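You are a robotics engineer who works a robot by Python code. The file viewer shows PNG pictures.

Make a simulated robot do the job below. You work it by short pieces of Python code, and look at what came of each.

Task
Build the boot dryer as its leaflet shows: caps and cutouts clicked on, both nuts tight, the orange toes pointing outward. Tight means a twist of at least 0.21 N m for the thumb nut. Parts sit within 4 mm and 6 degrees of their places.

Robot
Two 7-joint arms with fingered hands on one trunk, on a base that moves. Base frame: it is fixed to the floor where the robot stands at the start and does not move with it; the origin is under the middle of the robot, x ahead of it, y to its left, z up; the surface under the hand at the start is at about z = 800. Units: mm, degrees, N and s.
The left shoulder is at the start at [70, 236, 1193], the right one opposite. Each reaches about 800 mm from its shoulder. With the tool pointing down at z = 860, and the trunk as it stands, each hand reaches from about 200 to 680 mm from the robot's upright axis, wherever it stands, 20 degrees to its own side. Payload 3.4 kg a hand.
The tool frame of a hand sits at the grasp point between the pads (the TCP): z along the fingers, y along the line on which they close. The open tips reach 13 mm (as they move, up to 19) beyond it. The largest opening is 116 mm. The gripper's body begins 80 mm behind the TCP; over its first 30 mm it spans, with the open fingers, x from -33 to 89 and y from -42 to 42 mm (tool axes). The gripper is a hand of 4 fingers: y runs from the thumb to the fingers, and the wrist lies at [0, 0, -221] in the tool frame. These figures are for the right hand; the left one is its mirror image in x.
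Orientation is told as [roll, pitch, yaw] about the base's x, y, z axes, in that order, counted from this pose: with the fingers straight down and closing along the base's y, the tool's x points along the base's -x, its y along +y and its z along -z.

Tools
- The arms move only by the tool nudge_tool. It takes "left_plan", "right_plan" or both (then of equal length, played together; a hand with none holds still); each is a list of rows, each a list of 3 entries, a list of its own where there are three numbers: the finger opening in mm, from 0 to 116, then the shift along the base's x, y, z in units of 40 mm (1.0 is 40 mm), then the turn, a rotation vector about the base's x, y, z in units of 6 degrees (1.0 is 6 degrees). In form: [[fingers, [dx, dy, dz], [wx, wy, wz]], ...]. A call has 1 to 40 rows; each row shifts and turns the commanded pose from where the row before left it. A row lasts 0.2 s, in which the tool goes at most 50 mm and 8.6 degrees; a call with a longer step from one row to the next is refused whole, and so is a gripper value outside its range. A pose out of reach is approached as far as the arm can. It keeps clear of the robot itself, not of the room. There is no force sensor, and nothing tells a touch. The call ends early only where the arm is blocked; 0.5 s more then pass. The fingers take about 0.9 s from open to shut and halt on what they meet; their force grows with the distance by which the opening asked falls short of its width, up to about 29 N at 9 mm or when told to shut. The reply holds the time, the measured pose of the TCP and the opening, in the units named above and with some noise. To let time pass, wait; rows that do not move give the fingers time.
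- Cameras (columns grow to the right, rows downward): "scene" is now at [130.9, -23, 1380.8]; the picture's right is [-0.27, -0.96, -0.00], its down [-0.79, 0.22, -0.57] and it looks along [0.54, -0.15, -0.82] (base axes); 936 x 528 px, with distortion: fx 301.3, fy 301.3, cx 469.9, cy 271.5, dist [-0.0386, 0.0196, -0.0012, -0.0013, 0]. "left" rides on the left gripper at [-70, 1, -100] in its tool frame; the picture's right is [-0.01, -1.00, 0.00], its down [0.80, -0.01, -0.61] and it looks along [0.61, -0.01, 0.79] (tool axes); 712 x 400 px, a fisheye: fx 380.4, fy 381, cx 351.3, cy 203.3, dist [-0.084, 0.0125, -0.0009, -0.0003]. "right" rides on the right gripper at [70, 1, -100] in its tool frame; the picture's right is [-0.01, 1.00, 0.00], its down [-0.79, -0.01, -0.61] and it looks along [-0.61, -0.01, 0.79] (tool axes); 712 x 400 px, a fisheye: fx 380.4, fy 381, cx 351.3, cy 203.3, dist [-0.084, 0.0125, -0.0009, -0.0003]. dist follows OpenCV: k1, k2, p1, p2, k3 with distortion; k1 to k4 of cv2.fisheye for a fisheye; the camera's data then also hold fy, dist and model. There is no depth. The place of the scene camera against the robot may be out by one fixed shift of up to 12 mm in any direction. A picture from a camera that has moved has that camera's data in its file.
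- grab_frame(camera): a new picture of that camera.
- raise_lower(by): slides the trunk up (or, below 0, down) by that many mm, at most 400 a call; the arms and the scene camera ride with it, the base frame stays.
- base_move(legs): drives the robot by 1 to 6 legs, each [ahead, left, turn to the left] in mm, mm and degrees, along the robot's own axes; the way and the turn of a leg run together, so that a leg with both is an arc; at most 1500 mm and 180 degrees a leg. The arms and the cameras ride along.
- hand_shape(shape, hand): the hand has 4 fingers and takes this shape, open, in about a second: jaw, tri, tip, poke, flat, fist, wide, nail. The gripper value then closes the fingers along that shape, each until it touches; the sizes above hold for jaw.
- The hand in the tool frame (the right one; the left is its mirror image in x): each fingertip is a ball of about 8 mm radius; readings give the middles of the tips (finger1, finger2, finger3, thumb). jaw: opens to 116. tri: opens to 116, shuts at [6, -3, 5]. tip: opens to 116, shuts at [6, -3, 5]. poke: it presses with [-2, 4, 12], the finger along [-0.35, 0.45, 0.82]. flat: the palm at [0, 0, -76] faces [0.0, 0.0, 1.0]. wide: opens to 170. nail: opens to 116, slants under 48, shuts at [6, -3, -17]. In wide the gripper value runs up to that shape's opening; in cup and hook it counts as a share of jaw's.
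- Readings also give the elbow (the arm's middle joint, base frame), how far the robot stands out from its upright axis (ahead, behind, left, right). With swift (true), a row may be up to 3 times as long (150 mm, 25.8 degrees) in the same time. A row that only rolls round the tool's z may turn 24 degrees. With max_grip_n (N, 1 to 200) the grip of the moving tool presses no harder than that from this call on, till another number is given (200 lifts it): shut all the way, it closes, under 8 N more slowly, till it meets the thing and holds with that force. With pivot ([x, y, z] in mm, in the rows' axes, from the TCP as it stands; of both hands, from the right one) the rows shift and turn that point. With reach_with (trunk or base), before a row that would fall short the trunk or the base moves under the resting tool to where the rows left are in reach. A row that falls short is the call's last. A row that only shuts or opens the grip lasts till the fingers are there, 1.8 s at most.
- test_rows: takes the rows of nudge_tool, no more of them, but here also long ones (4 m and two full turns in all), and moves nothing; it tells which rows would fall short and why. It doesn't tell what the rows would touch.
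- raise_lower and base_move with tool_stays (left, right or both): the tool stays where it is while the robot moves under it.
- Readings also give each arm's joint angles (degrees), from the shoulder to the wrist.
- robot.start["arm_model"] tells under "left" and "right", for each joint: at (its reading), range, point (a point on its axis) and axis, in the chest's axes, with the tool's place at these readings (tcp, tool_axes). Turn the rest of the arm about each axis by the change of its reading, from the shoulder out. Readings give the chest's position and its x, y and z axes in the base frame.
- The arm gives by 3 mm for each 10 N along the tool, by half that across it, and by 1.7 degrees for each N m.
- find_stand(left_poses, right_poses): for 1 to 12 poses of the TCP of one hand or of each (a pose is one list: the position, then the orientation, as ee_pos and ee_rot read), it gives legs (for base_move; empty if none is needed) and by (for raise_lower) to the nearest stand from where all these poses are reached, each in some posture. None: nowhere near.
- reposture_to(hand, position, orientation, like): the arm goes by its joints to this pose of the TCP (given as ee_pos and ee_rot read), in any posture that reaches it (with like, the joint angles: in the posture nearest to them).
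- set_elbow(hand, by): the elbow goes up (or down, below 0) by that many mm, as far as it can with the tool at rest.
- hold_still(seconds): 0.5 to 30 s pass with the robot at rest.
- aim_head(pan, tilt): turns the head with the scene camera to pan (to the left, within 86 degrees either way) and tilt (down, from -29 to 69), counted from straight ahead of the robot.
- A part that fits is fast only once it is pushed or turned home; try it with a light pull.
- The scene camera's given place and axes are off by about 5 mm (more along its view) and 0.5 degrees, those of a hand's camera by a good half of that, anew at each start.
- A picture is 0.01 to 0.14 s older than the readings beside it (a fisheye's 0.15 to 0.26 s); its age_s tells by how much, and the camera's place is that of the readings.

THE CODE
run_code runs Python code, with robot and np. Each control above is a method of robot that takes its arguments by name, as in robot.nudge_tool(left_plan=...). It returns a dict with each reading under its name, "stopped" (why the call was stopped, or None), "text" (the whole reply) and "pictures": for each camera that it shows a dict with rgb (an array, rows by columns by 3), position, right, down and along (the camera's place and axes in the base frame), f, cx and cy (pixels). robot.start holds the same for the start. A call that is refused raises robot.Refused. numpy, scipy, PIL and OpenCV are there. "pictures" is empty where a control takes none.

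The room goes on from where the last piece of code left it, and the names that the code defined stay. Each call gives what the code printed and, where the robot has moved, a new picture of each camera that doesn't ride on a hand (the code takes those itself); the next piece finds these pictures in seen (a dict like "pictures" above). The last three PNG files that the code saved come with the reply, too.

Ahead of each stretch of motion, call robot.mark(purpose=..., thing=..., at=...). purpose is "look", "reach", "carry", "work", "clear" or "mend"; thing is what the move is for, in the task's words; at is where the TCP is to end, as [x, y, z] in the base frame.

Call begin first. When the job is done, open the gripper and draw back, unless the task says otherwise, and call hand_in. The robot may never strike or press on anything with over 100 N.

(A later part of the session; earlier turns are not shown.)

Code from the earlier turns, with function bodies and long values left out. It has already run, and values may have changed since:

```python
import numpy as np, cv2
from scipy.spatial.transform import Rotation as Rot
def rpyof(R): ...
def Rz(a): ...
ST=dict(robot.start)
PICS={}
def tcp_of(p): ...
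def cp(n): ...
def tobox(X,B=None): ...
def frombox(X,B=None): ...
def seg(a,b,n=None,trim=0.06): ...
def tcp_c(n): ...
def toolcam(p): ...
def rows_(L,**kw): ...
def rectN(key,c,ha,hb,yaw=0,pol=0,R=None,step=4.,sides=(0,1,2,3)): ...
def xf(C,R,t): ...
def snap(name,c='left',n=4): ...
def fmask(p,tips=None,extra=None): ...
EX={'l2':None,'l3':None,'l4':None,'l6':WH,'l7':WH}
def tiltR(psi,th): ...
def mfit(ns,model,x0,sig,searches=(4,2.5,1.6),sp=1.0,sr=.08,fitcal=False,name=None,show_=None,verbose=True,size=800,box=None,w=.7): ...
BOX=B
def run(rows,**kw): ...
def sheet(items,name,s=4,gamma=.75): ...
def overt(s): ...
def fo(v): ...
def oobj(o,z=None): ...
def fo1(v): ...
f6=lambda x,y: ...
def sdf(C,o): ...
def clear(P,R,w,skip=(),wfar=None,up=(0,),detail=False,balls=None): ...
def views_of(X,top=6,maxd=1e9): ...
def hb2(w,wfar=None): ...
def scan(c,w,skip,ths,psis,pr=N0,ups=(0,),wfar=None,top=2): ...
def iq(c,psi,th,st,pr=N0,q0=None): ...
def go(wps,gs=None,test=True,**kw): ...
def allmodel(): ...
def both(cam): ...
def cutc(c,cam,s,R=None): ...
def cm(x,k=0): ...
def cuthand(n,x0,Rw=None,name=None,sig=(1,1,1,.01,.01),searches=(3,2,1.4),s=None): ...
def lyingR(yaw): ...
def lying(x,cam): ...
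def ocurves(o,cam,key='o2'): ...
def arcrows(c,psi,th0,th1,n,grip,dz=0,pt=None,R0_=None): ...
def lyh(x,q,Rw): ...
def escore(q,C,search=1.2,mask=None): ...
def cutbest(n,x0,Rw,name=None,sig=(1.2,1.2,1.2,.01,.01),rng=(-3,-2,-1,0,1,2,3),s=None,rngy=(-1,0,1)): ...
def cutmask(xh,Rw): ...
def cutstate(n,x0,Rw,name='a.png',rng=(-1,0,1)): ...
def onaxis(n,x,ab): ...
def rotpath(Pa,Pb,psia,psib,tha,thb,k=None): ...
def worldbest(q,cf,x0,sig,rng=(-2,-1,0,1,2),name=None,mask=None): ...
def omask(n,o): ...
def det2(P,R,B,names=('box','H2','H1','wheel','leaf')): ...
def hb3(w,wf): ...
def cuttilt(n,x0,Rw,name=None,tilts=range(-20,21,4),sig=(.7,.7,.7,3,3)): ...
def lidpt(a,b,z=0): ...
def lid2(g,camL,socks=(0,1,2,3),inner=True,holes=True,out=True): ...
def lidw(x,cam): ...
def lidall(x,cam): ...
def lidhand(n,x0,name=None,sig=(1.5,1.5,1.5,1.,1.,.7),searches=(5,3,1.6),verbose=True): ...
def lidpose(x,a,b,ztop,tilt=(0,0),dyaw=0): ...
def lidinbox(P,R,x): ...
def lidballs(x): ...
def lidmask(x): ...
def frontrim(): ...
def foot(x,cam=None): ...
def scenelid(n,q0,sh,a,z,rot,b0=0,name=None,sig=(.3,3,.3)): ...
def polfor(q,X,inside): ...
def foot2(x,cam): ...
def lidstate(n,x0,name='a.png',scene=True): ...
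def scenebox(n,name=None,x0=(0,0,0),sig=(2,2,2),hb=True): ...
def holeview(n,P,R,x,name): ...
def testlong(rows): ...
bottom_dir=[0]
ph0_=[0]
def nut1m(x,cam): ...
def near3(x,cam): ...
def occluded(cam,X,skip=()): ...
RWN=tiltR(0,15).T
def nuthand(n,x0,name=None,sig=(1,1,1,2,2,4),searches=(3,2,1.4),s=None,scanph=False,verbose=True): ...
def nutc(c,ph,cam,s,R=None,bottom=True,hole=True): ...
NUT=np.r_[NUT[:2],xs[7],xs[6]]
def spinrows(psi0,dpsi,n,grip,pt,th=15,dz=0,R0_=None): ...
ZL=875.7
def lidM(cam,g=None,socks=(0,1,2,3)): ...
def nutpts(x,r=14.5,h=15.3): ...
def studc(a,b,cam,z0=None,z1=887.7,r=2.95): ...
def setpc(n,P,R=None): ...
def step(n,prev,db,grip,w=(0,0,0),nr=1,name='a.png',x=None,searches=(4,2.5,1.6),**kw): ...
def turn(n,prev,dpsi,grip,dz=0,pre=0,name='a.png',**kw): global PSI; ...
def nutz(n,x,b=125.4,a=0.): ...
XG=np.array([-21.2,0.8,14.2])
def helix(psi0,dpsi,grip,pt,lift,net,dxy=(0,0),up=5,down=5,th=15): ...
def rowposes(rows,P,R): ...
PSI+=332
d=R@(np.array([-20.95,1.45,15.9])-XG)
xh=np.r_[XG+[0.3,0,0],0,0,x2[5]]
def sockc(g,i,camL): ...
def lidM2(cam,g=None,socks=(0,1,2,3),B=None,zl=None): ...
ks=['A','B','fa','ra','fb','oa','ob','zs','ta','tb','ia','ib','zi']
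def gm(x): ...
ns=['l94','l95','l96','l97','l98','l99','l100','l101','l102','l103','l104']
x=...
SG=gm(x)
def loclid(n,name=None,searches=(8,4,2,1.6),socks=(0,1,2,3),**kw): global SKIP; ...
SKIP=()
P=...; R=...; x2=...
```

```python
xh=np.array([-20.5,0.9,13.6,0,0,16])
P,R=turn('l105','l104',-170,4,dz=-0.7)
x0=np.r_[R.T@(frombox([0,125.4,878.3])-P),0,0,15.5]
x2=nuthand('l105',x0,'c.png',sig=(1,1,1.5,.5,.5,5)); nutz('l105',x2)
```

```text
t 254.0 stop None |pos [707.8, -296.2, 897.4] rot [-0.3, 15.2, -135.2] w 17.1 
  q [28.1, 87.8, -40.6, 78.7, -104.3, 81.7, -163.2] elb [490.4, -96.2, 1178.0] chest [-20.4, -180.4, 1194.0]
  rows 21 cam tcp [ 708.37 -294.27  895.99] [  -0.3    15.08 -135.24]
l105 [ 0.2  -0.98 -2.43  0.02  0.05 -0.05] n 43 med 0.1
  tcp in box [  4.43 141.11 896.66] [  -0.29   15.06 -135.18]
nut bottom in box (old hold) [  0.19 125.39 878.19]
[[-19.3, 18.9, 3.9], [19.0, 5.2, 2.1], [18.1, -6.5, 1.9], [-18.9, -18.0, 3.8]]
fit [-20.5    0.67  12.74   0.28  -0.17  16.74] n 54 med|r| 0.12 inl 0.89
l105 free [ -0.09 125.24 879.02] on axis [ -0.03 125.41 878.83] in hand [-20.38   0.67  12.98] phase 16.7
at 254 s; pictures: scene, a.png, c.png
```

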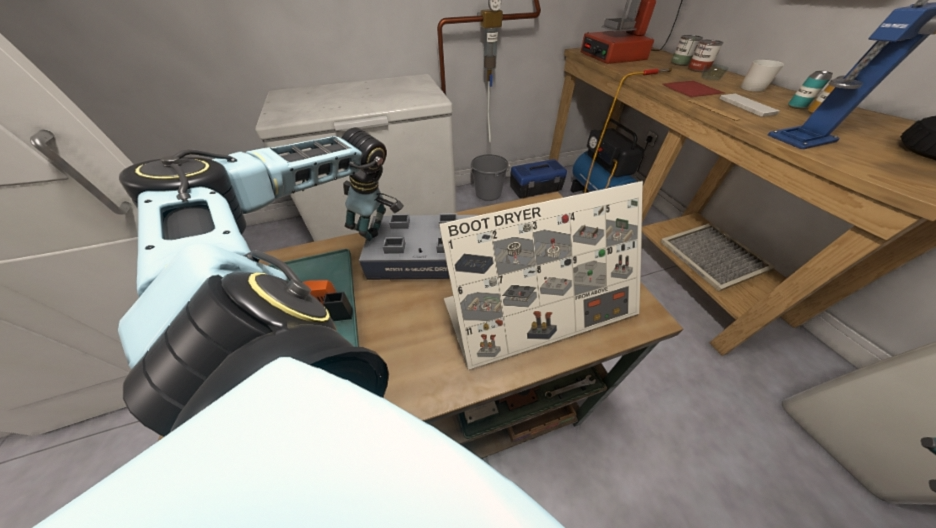

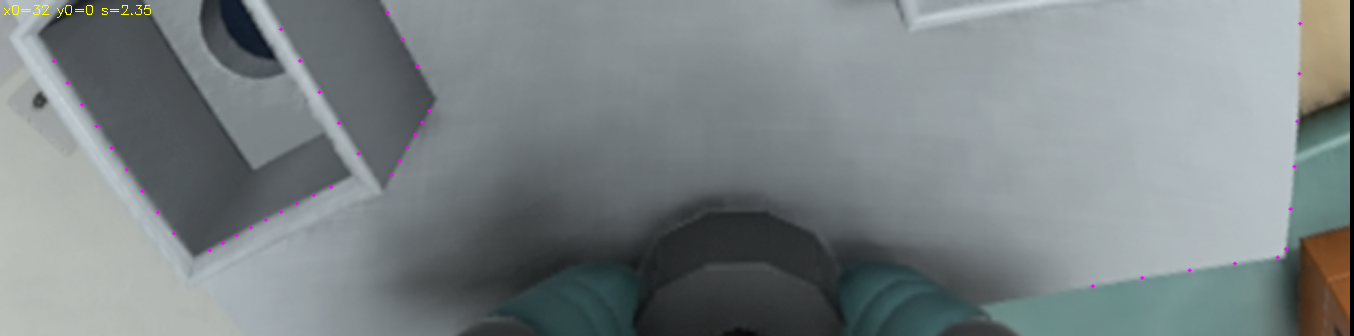

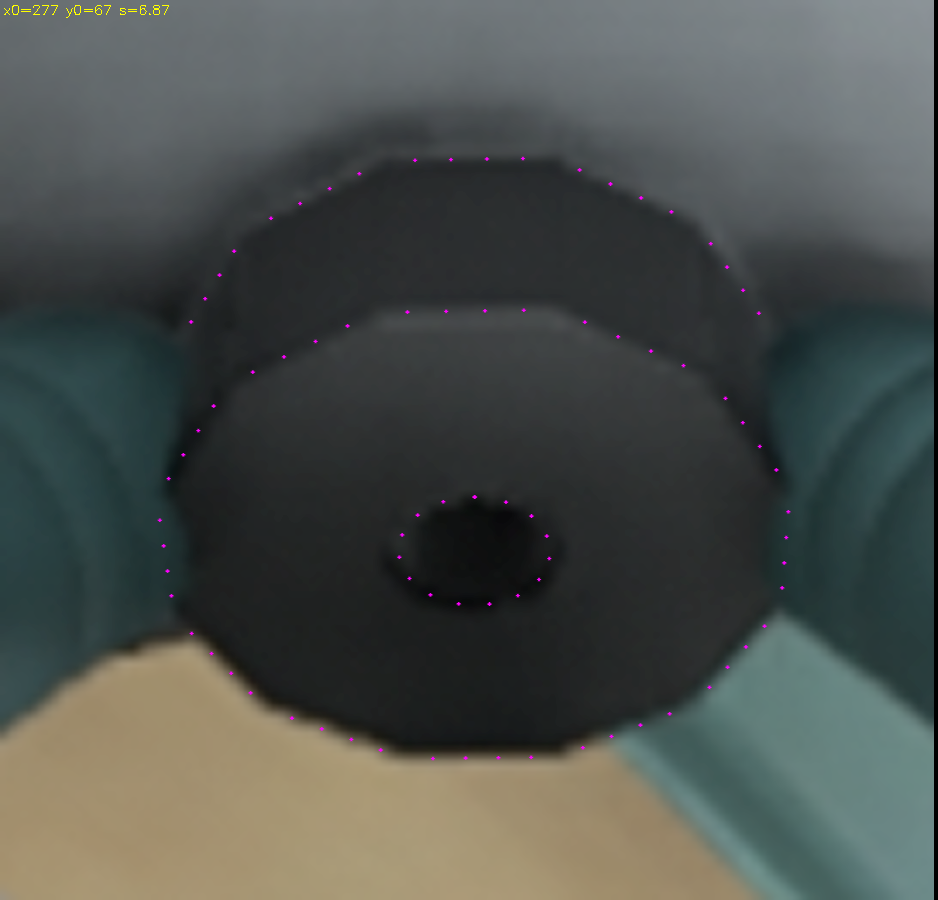

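```python
STUD=125.4; NZ=878.9; PH=16.7; LAG=1.0; PSIMAX=207; PSIEND=-137
def regrip(n,prev,grip=4,force=20,dpsi=None,zg=0):
    global PSI,NZ,PH,LAG,xh
    P,R=tcp_c(prev); ph=(PH-15+15)%30-15
    if dpsi is None: dpsi=30*np.floor((PSIMAX-PSI-ph)/30)+ph
    Rc=tiltR(PSI,15); piv=xh[:3]
    r0=helix(PSI,dpsi,38,piv,13,0); Pe,Re=rowposes(r0,P,Rc)[-1]; tgt=frombox([0,STUD,NZ])-Re@XG+[0,0,zg]; e=tgt-Pe
    rows=helix(PSI,dpsi,38,piv,13+(879.3-NZ),e[2]-0.6,dxy=e[:2]*0.5)
    B=hb2(38); cl=min(clear(p,r,38,skip=('box',),balls=B) for p,r in rowposes(rows,P,Rc)); t=robot.test_rows(left_plan=rows)['text']
    print('return',round(dpsi,1),'clear',round(cl,1),t[:60]); assert cl>3.5 and 'fall short' not in t
    rows_([(38,[0,0,LAG],[0,0,0],1),(38,[0,0,0],[0,0,0],2)],max_grip_n=200)
    run(rows); PSI+=dpsi
    snap(n); EX[n]=nutpts(np.r_[XG,0,0,0]); setpc(n,tgt+[0,0,.5]); P,R=loclid(n,'a.png',size=700,searches=(8,5,2.5,1.6))
    x0=np.r_[R.T@(frombox([0,STUD,NZ])-P),0,0,15]; x2=nuthand(n,x0,sig=(1,1,1,.5,.5,4)); nutz(n,x2,b=STUD)
    xe=(x0[:3]+x2[:3])/2; xe[1]=x2[1]; d=R@(xe-XG)+[0,0,zg]; print('corr',d); assert np.linalg.norm(d)<4.5
    rows_([(30,d,[0,0,0],1),(grip,[0,0,0],[0,0,0],1)],max_grip_n=force)
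    m=n+'g'; snap(m); EX[m]=EX[n]; setpc(m,P+d); P,R=loclid(m,searches=(5,2.5,1.6))
    x2=nuthand(m,np.r_[R.T@(frombox([0,STUD,NZ])-P),0,0,x2[5]],sig=(1,1,1,.5,.5,4)); nutz(m,x2,b=STUD); PH=x2[5]; LAG=0
    xh=np.array([-20.7,0.9,13.6,0,0,PH]); return m
def stroke(n,prev,dpsi,grip=4,dz=None,**kw):
    global NZ,PH,LAG
    dz=dpsi/360*1.0-(0.5 if LAG==0 else 0) if dz is None else dz
    N=int(np.ceil(abs(dpsi)/8.4)); t=robot.test_rows(left_plan=spinrows(PSI,dpsi,N,grip,xh[:3]))['text']; assert 'fall short' not in t,t
    P,R=turn(n,prev,dpsi,grip,dz=dz,**kw); NZ+=dpsi/360*1.0; LAG=0.8
    best=None
    for ph in (PH,PH+7.5,PH+15,PH+22.5):
        x0=np.r_[R.T@(frombox([0,STUD,NZ])-P),0,0,ph]; x2=nuthand(n,x0,sig=(1,1,1.5,.5,.5,5),verbose=False)
        q=toolcam(PICS[n]); bottom_dir[0]=0; ph0_[0]=x2[5]; sc=escore(q,nutc(x2[:3],x2[5],q['position'],NUT,R=RWN,bottom=False),1.0,cv2.erode(fmask(PICS[n]),np.ones((13,13),np.uint8)))
        if best is None or sc>best[0]: best=(sc,x2)
    x2=nuthand(n,best[1],'c.png',sig=(.3,.3,.3,.3,.3,1),searches=(1.4,)); nutz(n,x2,b=STUD); print('phase change',round((x2[5]-PH+15)%30-15,1),'expected z',round(NZ,2),'yaw lag',round((rpyof(R)[2]-PSI+180)%360-180,2)); PH=x2[5]; return x2
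m=regrip('l106','l105')
x2=stroke('l107',m,PSIEND-PSI)
```

```text
return 331.7 clear 5.8 every row is in reach
left fingertips at the last pose, as n
t 255.3 stop None |pos [709.5, -296.0, 898.6] rot [0.0, 15.1, -135.0] w 38.5 
  q [28.2, 87.8, -40.5, 78.6, -104.3, 81.7, -163.2] elb [490.4, -96.2, 1178.0] chest [-19.0, -180.5, 1193.2]
  cam tcp [ 708.7  -295.28  898.48] [   0.02   15.15 -135.04]
t 263.9 stop None |pos [713.9, -303.2, 898.2] rot [0.1, 14.8, -163.4] w 38.6 
  q [-32.4, 128.6, -26.4, 84.3, -50.7, 37.4, 160.9] elb [471.0, -183.9, 1315.1] chest [-19.2, -181.1, 1192.3]
  rows 40 cam tcp [ 711.67 -301.86  899.33] [   0.1    14.81 -163.43]
l106 [ 0.39 -1.6  -0.51  0.02 -0.01  0.18] n 59 med 0.1
  tcp in box [ 10.6  137.5  898.35] [  -0.04   14.79 -163.59]
fit [-21.11   0.99  14.17  -0.04  -0.85  15.28] n 83 med|r| 0.16 inl 0.92
l106 free [ -0.88 125.22 879.26] on axis [ -0.32 125.74 878.39] in hand [-20.58   1.    15.21] phase 15.3
corr [ 0.5  -0.05 -0.13]
t 265.4 stop None |pos [712.2, -303.3, 898.7] rot [0.0, 14.8, -163.5] w 21.0 
  q [-32.5, 128.6, -26.2, 84.1, -50.7, 37.4, 160.8] elb [471.3, -184.0, 1314.8] chest [-19.3, -181.1, 1192.3]
  cam tcp [ 711.82 -302.5   899.13] [   0.09   14.81 -163.54]
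l106g [ 0.21 -1.4   0.03  0.01  0.02  0.11] n 58 med 0.09
  tcp in box [ 11.52 137.29 897.99] [  -0.01   14.8  -163.61]
fit [-21.19   0.42  14.02   0.04  -0.6   15.11] n 73 med|r| 0.17 inl 0.89
l106g free [ -0.45 125.35 879.02] on axis [ -0.18 125.6  878.6 ] in hand [-20.94   0.42  14.52] phase 15.1
t 274.1 stop None |pos [710.0, -295.9, 899.2] rot [-0.4, 15.2, -137.0] w 17.6 
  q [27.5, 88.2, -39.9, 79.1, -104.2, 81.5, -164.9] elb [491.4, -98.2, 1177.5] chest [-19.1, -181.2, 1192.3]
  rows 40 cam tcp [ 709.41 -295.79  899.64] [  -0.46   15.18 -137.06]
l107 [ 1.47 -2.71  0.08  0.01 -0.01 -0.06] n 31 med 0.46
  tcp in box [  5.19 141.55 897.44] [  -0.4    15.18 -137.02]
nut bottom in box (old hold) [  0.37 125.84 878.89]
[[-18.7, 17.7, 4.5], [18.8, 5.1, 2.0], [18.9, -5.2, 2.4], [-18.9, -18.7, 4.1]]
fit [-21.12  -0.21  15.01   0.53  -0.21  17.  ] n 60 med|r| 0.21 inl 0.92
l107 free [ -0.69 126.18 877.43] on axis [ -0.86 125.7  878.  ] in hand [-21.46  -0.21  14.32] phase 17.0
phase change 1.9 expected z 877.97 yaw lag -0.02
at 274 s; pictures: scene, a.png, c.png
```

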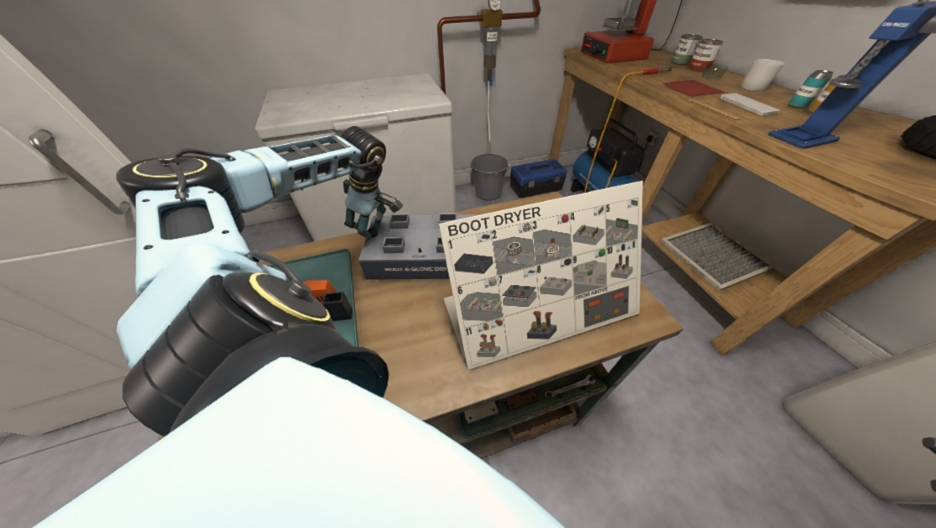

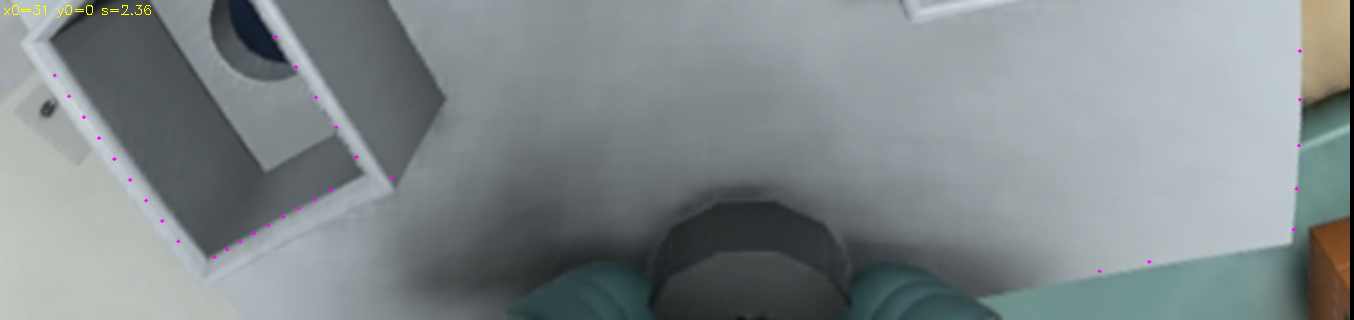

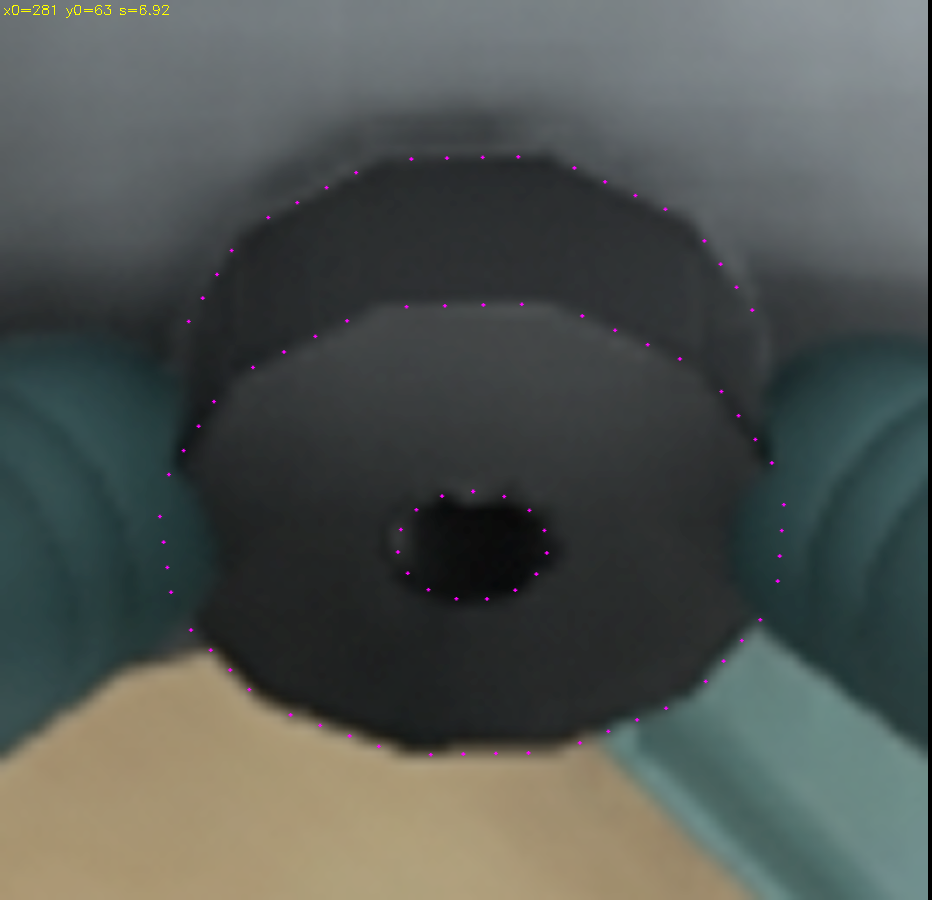

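```python
P,R=loclid('l107',searches=(3,2,1.5)); LAG=0.3
m=regrip('l108','l107',zg=-0.4)
x2=stroke('l109',m,PSIEND-PSI,dz=-1.9)
```

```text
l107 [ 1.46 -2.68  0.06  0.   -0.01 -0.05] n 30 med 0.52
  tcp in box [  5.21 141.55 897.48] [  -0.41   15.18 -137.03]
return 332.0 clear 7.5 every row is in reach
left fingertips at the last pose, as n
t 275.6 stop None |pos [710.8, -295.9, 899.4] rot [-0.3, 15.2, -136.9] w 38.9 
  q [27.5, 88.3, -39.9, 79.0, -104.1, 81.5, -164.9] elb [489.4, -94.5, 1180.8] chest [-19.2, -180.9, 1192.3]
  cam tcp [ 710.78 -294.88  900.04] [  -0.23   15.19 -136.89]
t 284.6 stop None |pos [714.5, -303.6, 898.3] rot [0.4, 15.1, -165.0] w 38.4 
  q [-34.3, 131.4, -28.2, 84.8, -44.9, 34.1, 156.5] elb [463.2, -194.7, 1318.0] chest [-19.3, -181.2, 1192.4]
  rows 40 cam tcp [ 713.68 -301.69  897.91] [   0.32   15.05 -164.93]
l108 [-0.53 -1.9  -2.24 -0.01  0.01  0.03] n 58 med 0.06
  tcp in box [ 11.79 136.94 897.8 ] [   0.29   15.07 -164.94]
fit [-21.61   0.29  14.37  -0.12  -1.27  15.03] n 83 med|r| 0.2 inl 0.81
l108 free [ -0.65 125.15 878.31] on axis [ -0.16 125.58 877.57] in hand [-21.18   0.3   15.25] phase 15.0
corr [-0.16  0.48 -0.84]
t 286.0 stop None |pos [713.0, -301.8, 896.9] rot [0.4, 15.1, -165.0] w 21.8 
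  q [-34.3, 131.3, -28.4, 84.9, -45.0, 33.9, 156.4] elb [465.5, -195.2, 1319.3] chest [-19.3, -181.3, 1192.4]
  cam tcp [ 712.31 -301.35  897.35] [   0.38   15.2  -164.93]
l108g [-0.07 -1.45 -0.81  0.03  0.01  0.1 ] n 56 med 0.11
  tcp in box [ 11.1  137.85 896.64] [   0.29   15.17 -165.  ]
fit [-21.32   1.42  13.39  -0.12  -1.13  15.48] n 73 med|r| 0.22 inl 0.85
l108g free [ -0.56 125.29 878.15] on axis [ -0.18 125.61 877.6 ] in hand [-20.98   1.43  14.05] phase 15.5
t 294.8 stop None |pos [709.6, -294.9, 895.9] rot [-0.1, 14.9, -137.4] w 16.9 
  q [26.2, 88.5, -39.3, 79.1, -103.6, 80.4, -165.2] elb [492.4, -95.4, 1183.0] chest [-19.5, -181.0, 1192.4]
  rows 40 cam tcp [ 709.71 -294.88  896.09] [  -0.21   14.85 -137.27]
l109 [ 0.61 -1.98 -2.17  0.01  0.05 -0.08] n 45 med 0.1
  tcp in box [  5.3  140.97 895.83] [  -0.17   14.84 -137.18]
nut bottom in box (old hold) [  0.45 125.15 877.38]
[[-18.9, 19.0, 4.2], [18.3, 5.4, 1.0], [18.5, -4.3, 2.1], [-19.1, -18.0, 3.3]]
fit [-21.03   0.39  13.48   0.45  -0.39  47.06] n 60 med|r| 0.16 inl 0.9
l109 free [ -0.15 124.99 877.41] on axis [  0.01 125.4  876.92] in hand [-20.74   0.4   14.06] phase 47.1
phase change 1.6 expected z 877.05 yaw lag -0.18
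at 295 s; pictures: scene, a.png, c.png
```

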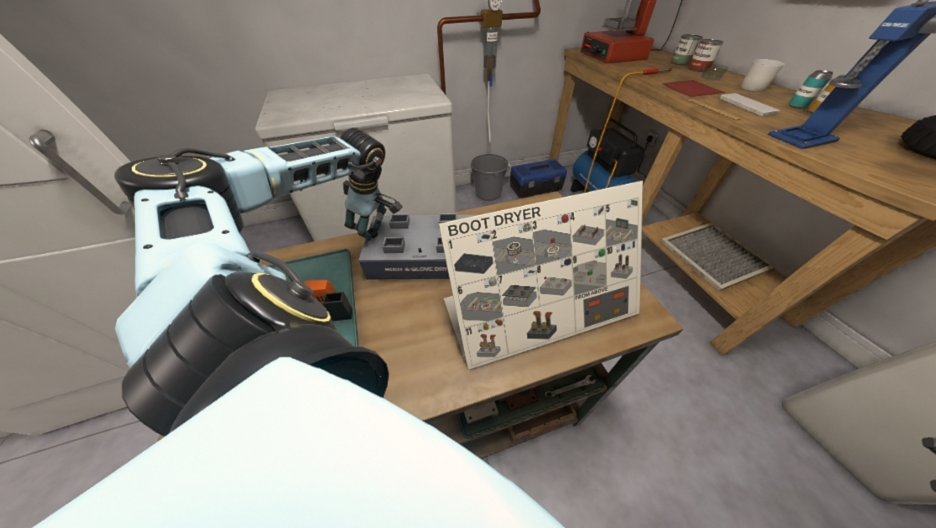

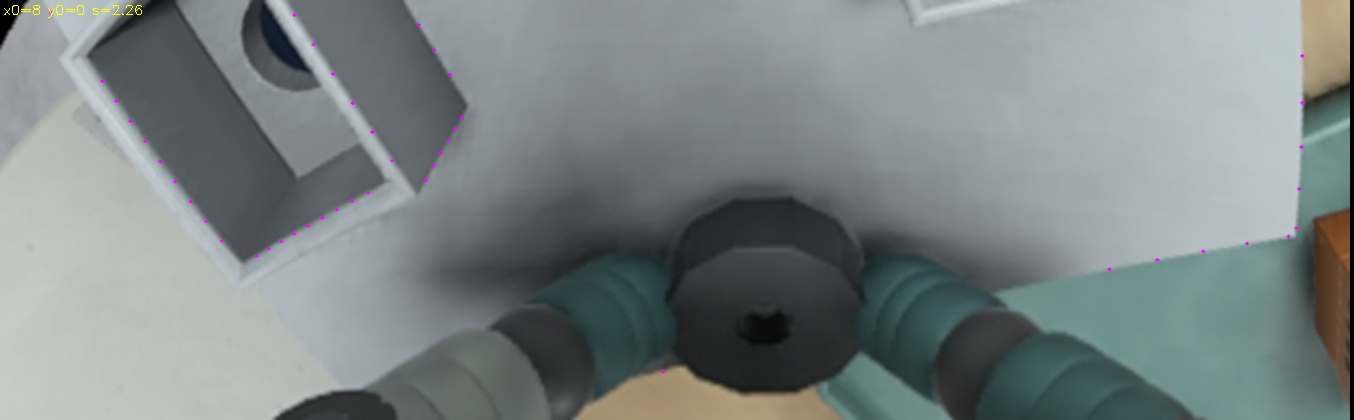

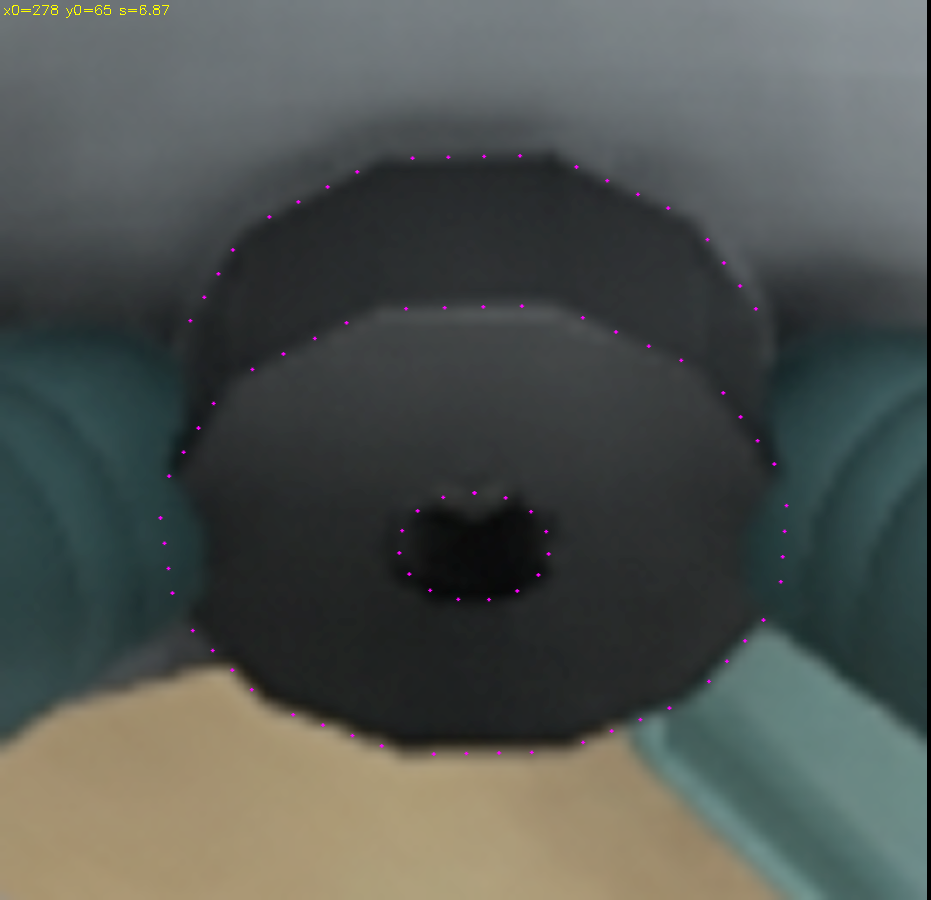

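```python
PH=17.1; LAG=0.6
m=regrip('l110','l109',zg=-0.6)
x2=stroke('l111',m,-190,dz=-0.8)
```

```text
return 332.1 clear 6.7 every row is in reach
left fingertips at the last pose, as n
t 296.2 stop None |pos [710.0, -295.9, 897.3] rot [-0.2, 14.9, -137.1] w 38.5 
  q [26.2, 88.8, -39.4, 79.3, -103.3, 80.3, -165.1] elb [490.1, -92.6, 1183.0] chest [-19.2, -180.8, 1192.4]
  cam tcp [ 708.92 -295.03  897.26] [  -0.1    14.83 -137.18]
t 304.9 stop None |pos [713.5, -303.1, 897.2] rot [0.0, 14.9, -164.9] w 38.9 
  q [-36.0, 132.9, -28.9, 84.4, -40.7, 33.5, 153.9] elb [465.7, -203.8, 1320.8] chest [-19.1, -182.0, 1191.8]
  rows 40 cam tcp [ 713.79 -302.42  897.15] [   0.07   14.95 -164.8 ]
l110 [ 0.26 -2.71 -2.21  0.04 -0.03  0.19] n 56 med 0.1
  tcp in box [ 11.34 136.47 896.29] [  -0.07   14.91 -164.98]
fit [-20.99   0.09  13.83  -0.08  -1.07  15.08] n 79 med|r| 0.19 inl 0.86
l110 free [ -1.01 125.18 877.52] on axis [ -0.34 125.78 876.52] in hand [-20.39   0.09  15.03] phase 15.1
corr [ 0.35  0.83 -0.43]
t 306.4 stop None |pos [714.0, -302.4, 895.8] rot [0.0, 14.9, -165.0] w 19.0 
  q [-36.0, 132.8, -28.9, 84.3, -40.7, 33.4, 153.8] elb [464.4, -200.6, 1319.6] chest [-18.9, -182.2, 1191.8]
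  cam tcp [ 713.56 -302.27  895.93] [  -0.02   14.88 -165.03]
l110g [ 0.53 -1.67 -0.95 -0.    0.02 -0.  ] n 61 med 0.07
  tcp in box [ 12.05 137.92 895.2 ] [  -0.03   14.88 -165.01]
fit [-21.95   0.98  12.49   0.21  -0.85  15.01] n 65 med|r| 0.15 inl 0.89
l110g free [ -0.65 125.12 877.49] on axis [ -0.14 125.56 876.74] in hand [-21.5    0.99  13.39] phase 15.0
t 311.8 stop None |pos [681.4, -309.7, 897.1] rot [-0.1, 15.2, 4.9] w 18.3 
  q [27.5, 75.0, -22.2, 54.7, -93.3, 97.7, -43.8] elb [491.0, -128.7, 1131.8] chest [-20.3, -182.4, 1191.7]
  rows 23 cam tcp [ 680.14 -309.3   896.29] [-0.1  15.22  4.91]
l111 [ 0.1  -1.17  0.18 -0.07 -0.04 -0.22] n 150 med 0.15
  tcp in box [-12.39 117.46 895.36] [ 0.11 15.29  5.07]
nut bottom in box (old hold) [  0.98 126.98 876.79]
[[-19.2, 19.2, 4.1], [18.4, 3.9, 2.0], [18.5, -5.7, 1.9], [-19.1, -17.4, 2.5]]
fit [-19.44   0.4   15.7   -0.04  -1.49  24.37] n 57 med|r| 0.31 inl 0.86
l111 free [ -0.25 125.61 875.1 ] on axis [ -0.16 125.67 875.21] in hand [-19.51   0.39  15.56] phase 24.4
phase change 9.4 expected z 876.52 yaw lag -0.03
at 312 s; pictures: scene, a.png, c.png
```

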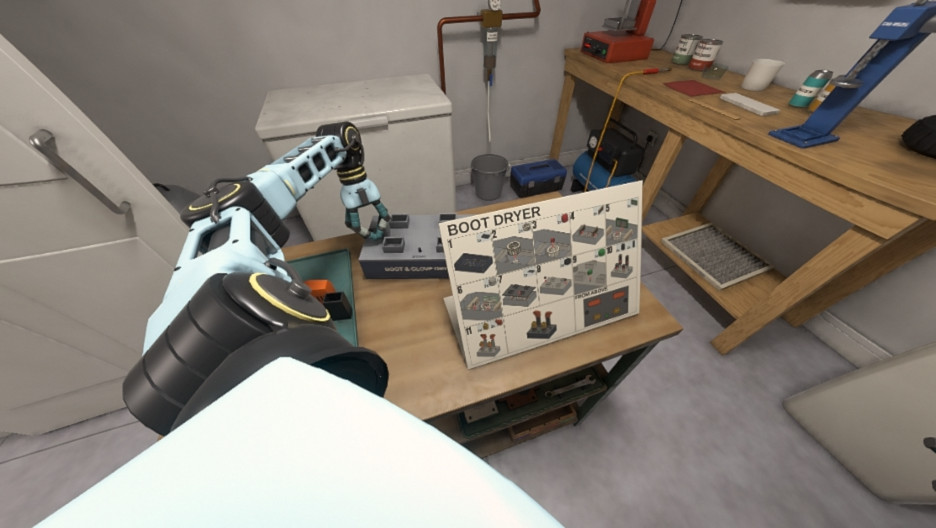

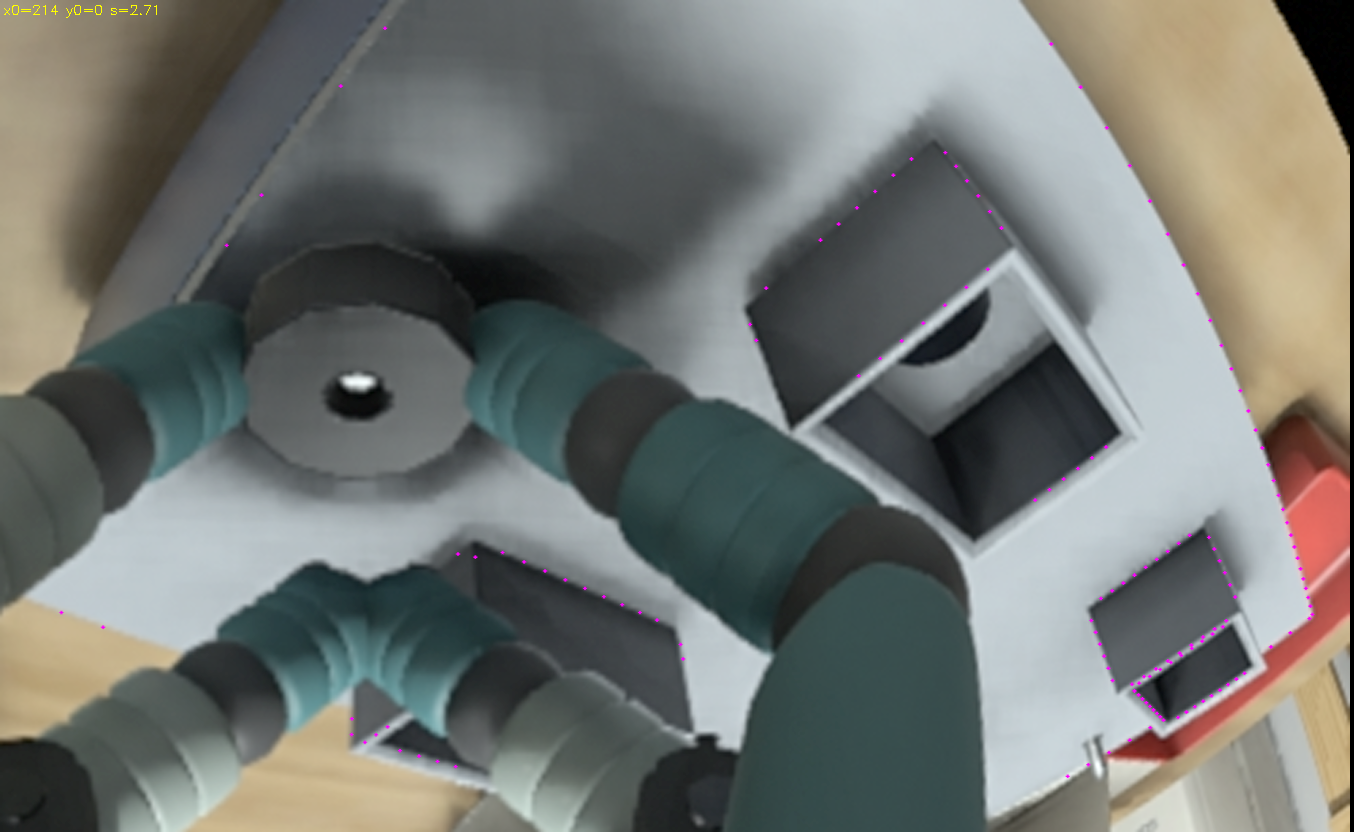

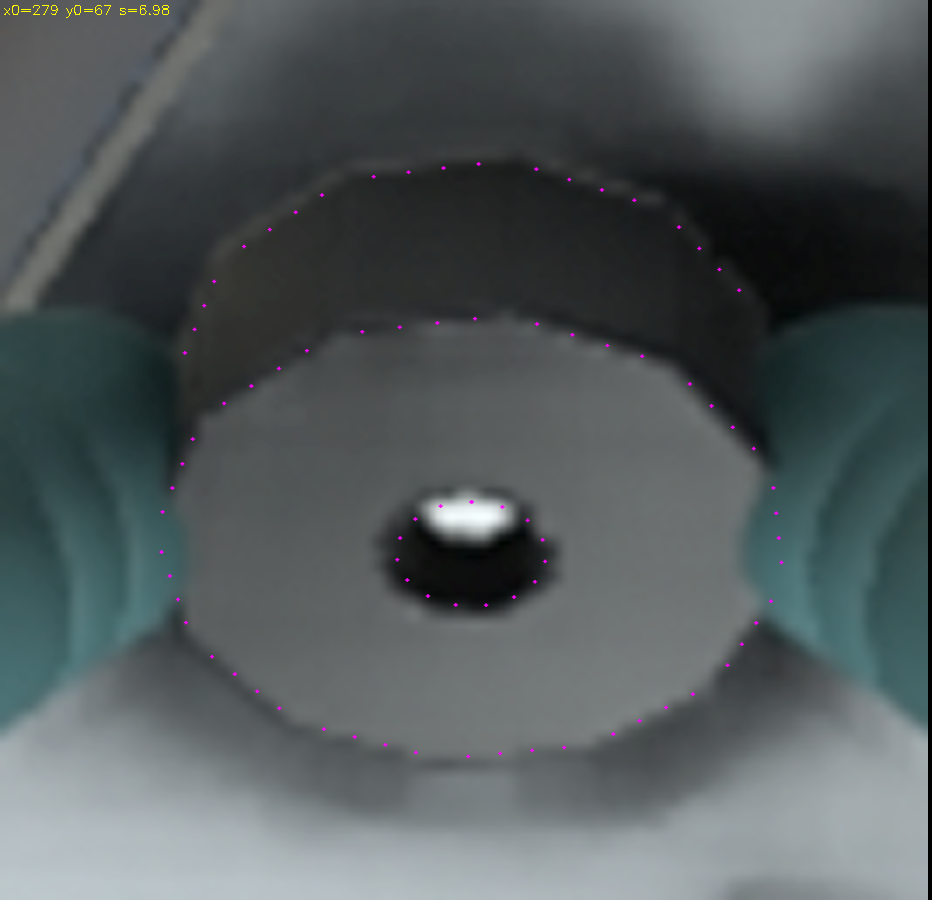

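```python
def phase(n,x,name=None):
    best=None; q=toolcam(PICS[n]); m=cv2.erode(fmask(PICS[n]),np.ones((13,13),np.uint8))
    for ph in np.arange(0,30,5.):
        x0=np.array(x,float); x0[5]=ph; x2=nuthand(n,x0,sig=(1,1,1,.5,.5,5),verbose=False)
        bottom_dir[0]=0; ph0_[0]=x2[5]; sc=escore(q,nutc(x2[:3],x2[5],q['position'],NUT,R=RWN,bottom=True),1.0,m)
        if best is None or sc>best[0]: best=(sc,x2)
    x2=nuthand(n,best[1],name,sig=(.3,.3,.3,.3,.3,1),searches=(1.4,),verbose=False); x2[5]%=30; return x2
def yawnow(k=12):
    Rs=[tcp_of(robot.grab_frame(camera='left')['pictures']['left'])[1] for i in range(k)]; return rpyof(Rot.from_matrix(Rs).mean().as_matrix())
print(phase('l111',x2), yawnow(), PSI)
xh=np.array([-20.5,0.9,13.6,0,0,24])
rows=[[0.,[0,0,0],[0,0,0]]]+spinrows(PSI,-14,3,0,xh[:3]); run(rows,max_grip_n=200); PSI-=14
snap('l112'); print(ST['left_fingertips'],yawnow(),PSI)
x3=phase('l112',x2,'c.png'); print(x3)
sheet([('l111',(240,60,450,260)),('l112',(240,60,450,260))],'b.png',s=4,gamma=.7)
```

```text
[-19.41   0.37  15.76  -0.08  -1.48  24.12] [-0.1  15.22  4.91] 5.100000000000023
t 313.5 stop None |pos [682.3, -306.8, 896.2] rot [-0.2, 15.2, -9.2] w 18.2 
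  q [31.8, 73.5, -25.0, 53.4, -97.6, 100.7, -57.6] elb [489.9, -133.1, 1127.9] chest [-20.0, -181.9, 1191.9]
  rows 4 cam tcp [ 681.33 -305.05  896.4 ] [-0.18 15.23 -9.24]
[[-19.2, 19.2, 4.1], [18.4, 3.9, 2.0], [19.2, -5.1, 2.1], [-19.1, -17.4, 2.5]] [-0.18 15.23 -9.24] -8.899999999999977
[-18.82   0.45  16.13   0.71  -1.39  25.22]
b.png [   0  840 1680]
at 313 s; pictures: scene, c.png, b.png
```

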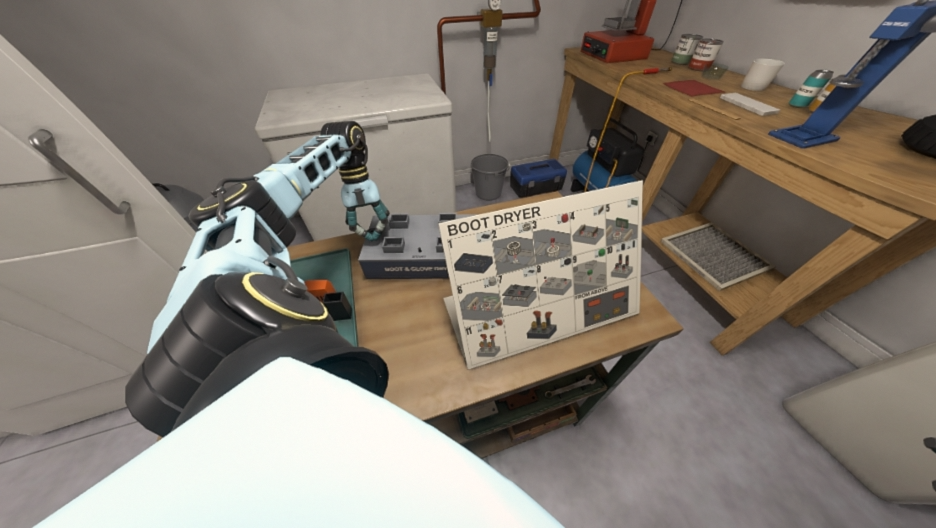

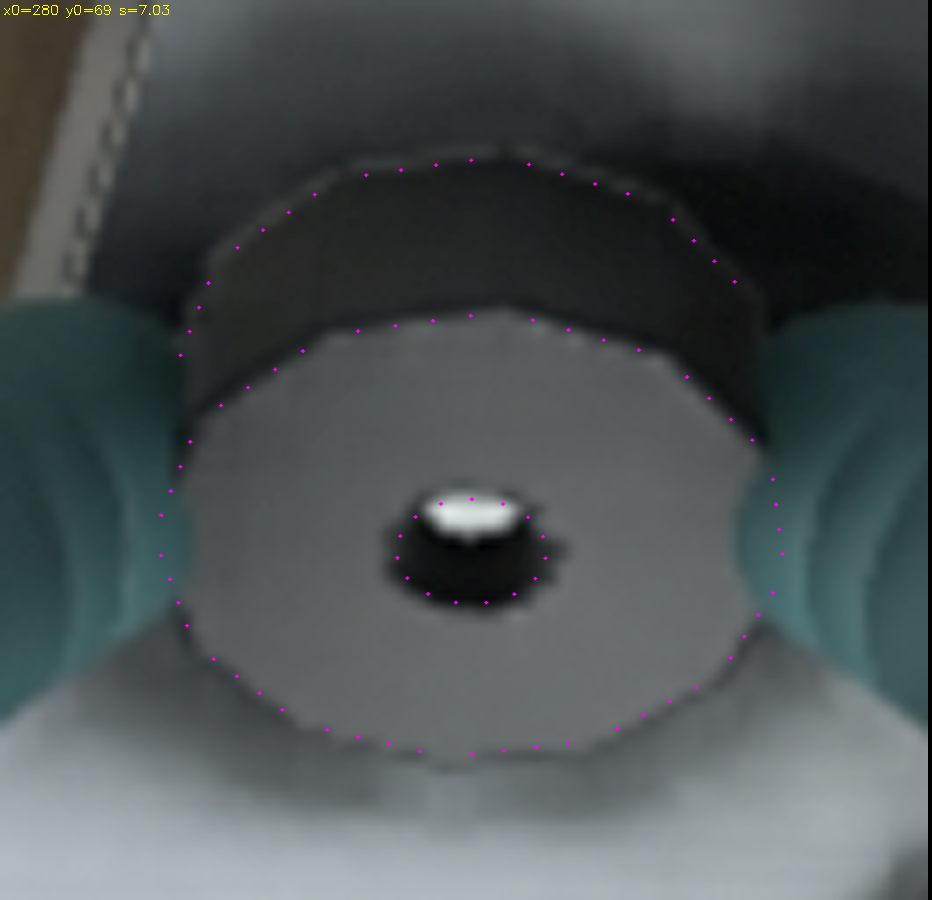

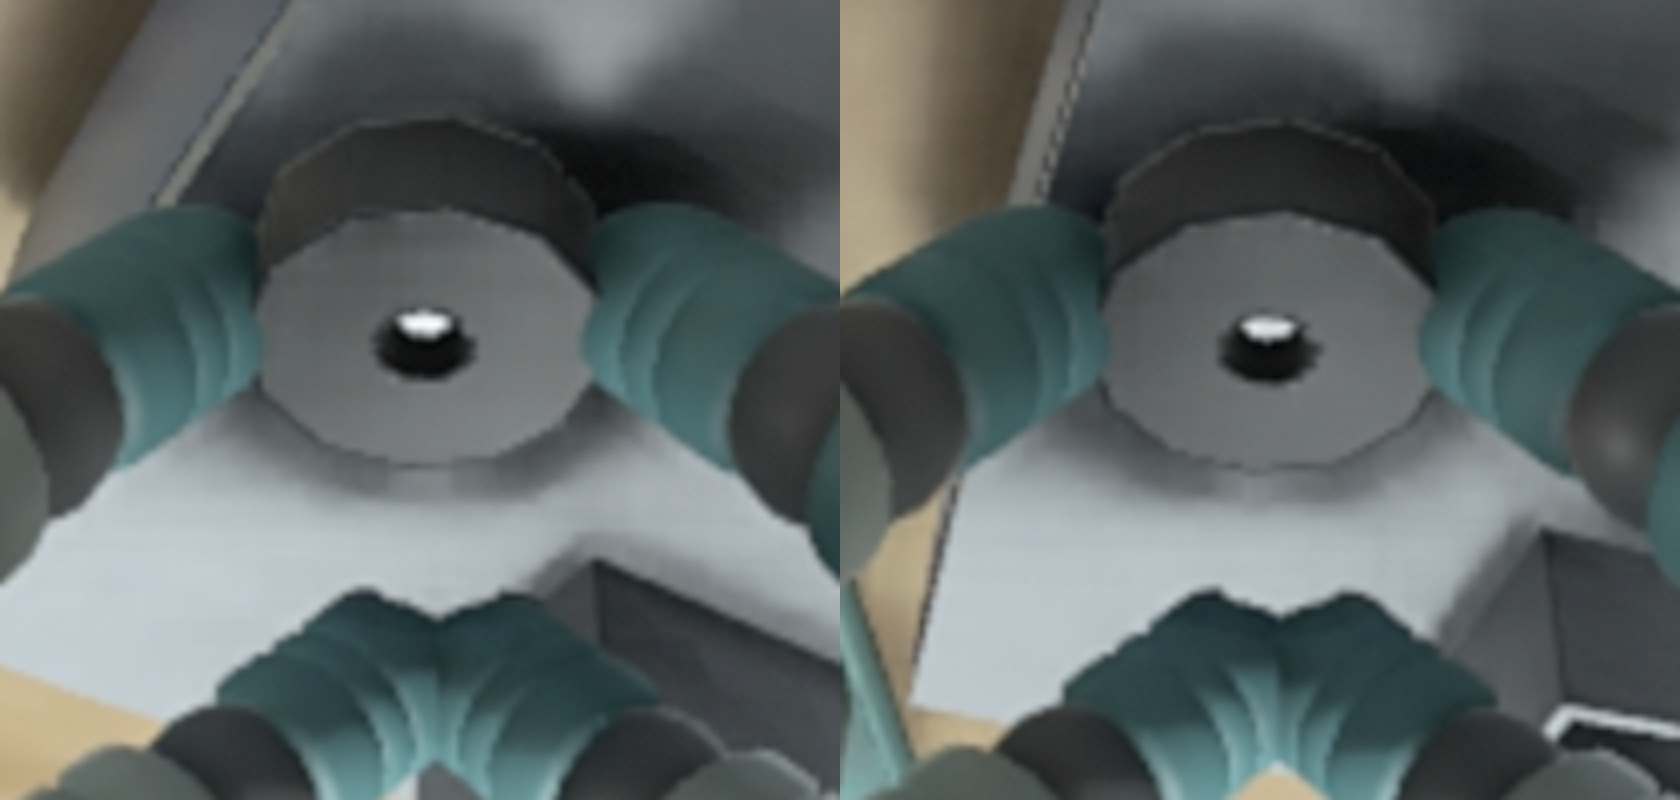

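```python
def twist(n,dpsi,xprev,dz=0,grip=0,nr=None):
    global PSI
    rows=spinrows(PSI,dpsi,nr or int(np.ceil(abs(dpsi)/6)),grip,xh[:3]); 
    for r in rows: r[1][2]+=dz/40/len(rows)
    run(rows); PSI+=dpsi; snap(n); y=yawnow(); x3=phase(n,xprev,'c.png')
    print(ST['left_fingertips'],'yaw lag',round((y[2]-PSI+180)%360-180,2),'x',x3,'slip',round((x3[5]-xprev[5]+3)%30-3,1),'of',-dpsi); return x3
x4=twist('l113',-24,x3,dz=-1.2)
sheet([('l112',(240,60,450,260)),('l113',(240,60,450,260))],'b.png',s=4,gamma=.7)
```

```text
t 314.9 stop None |pos [687.8, -301.1, 895.3] rot [-0.1, 14.7, -33.1] w 17.0 
  q [35.9, 72.6, -29.1, 53.9, -103.2, 102.4, -79.7] elb [489.2, -141.1, 1126.1] chest [-18.3, -182.4, 1192.4]
  rows 4 cam tcp [ 687.32 -300.45  895.16] [ -0.17  14.7  -32.96]
[[-18.7, 13.8, 3.5], [18.4, 3.9, 2.0], [19.2, -5.1, 2.1], [-19.8, -16.4, 2.9]] yaw lag -0.06 x [-18.07  -0.75  16.14   0.79  -1.54   2.48] slip 7.3 of 24
b.png [   0  840 1680]
at 315 s; pictures: scene, c.png, b.png
```

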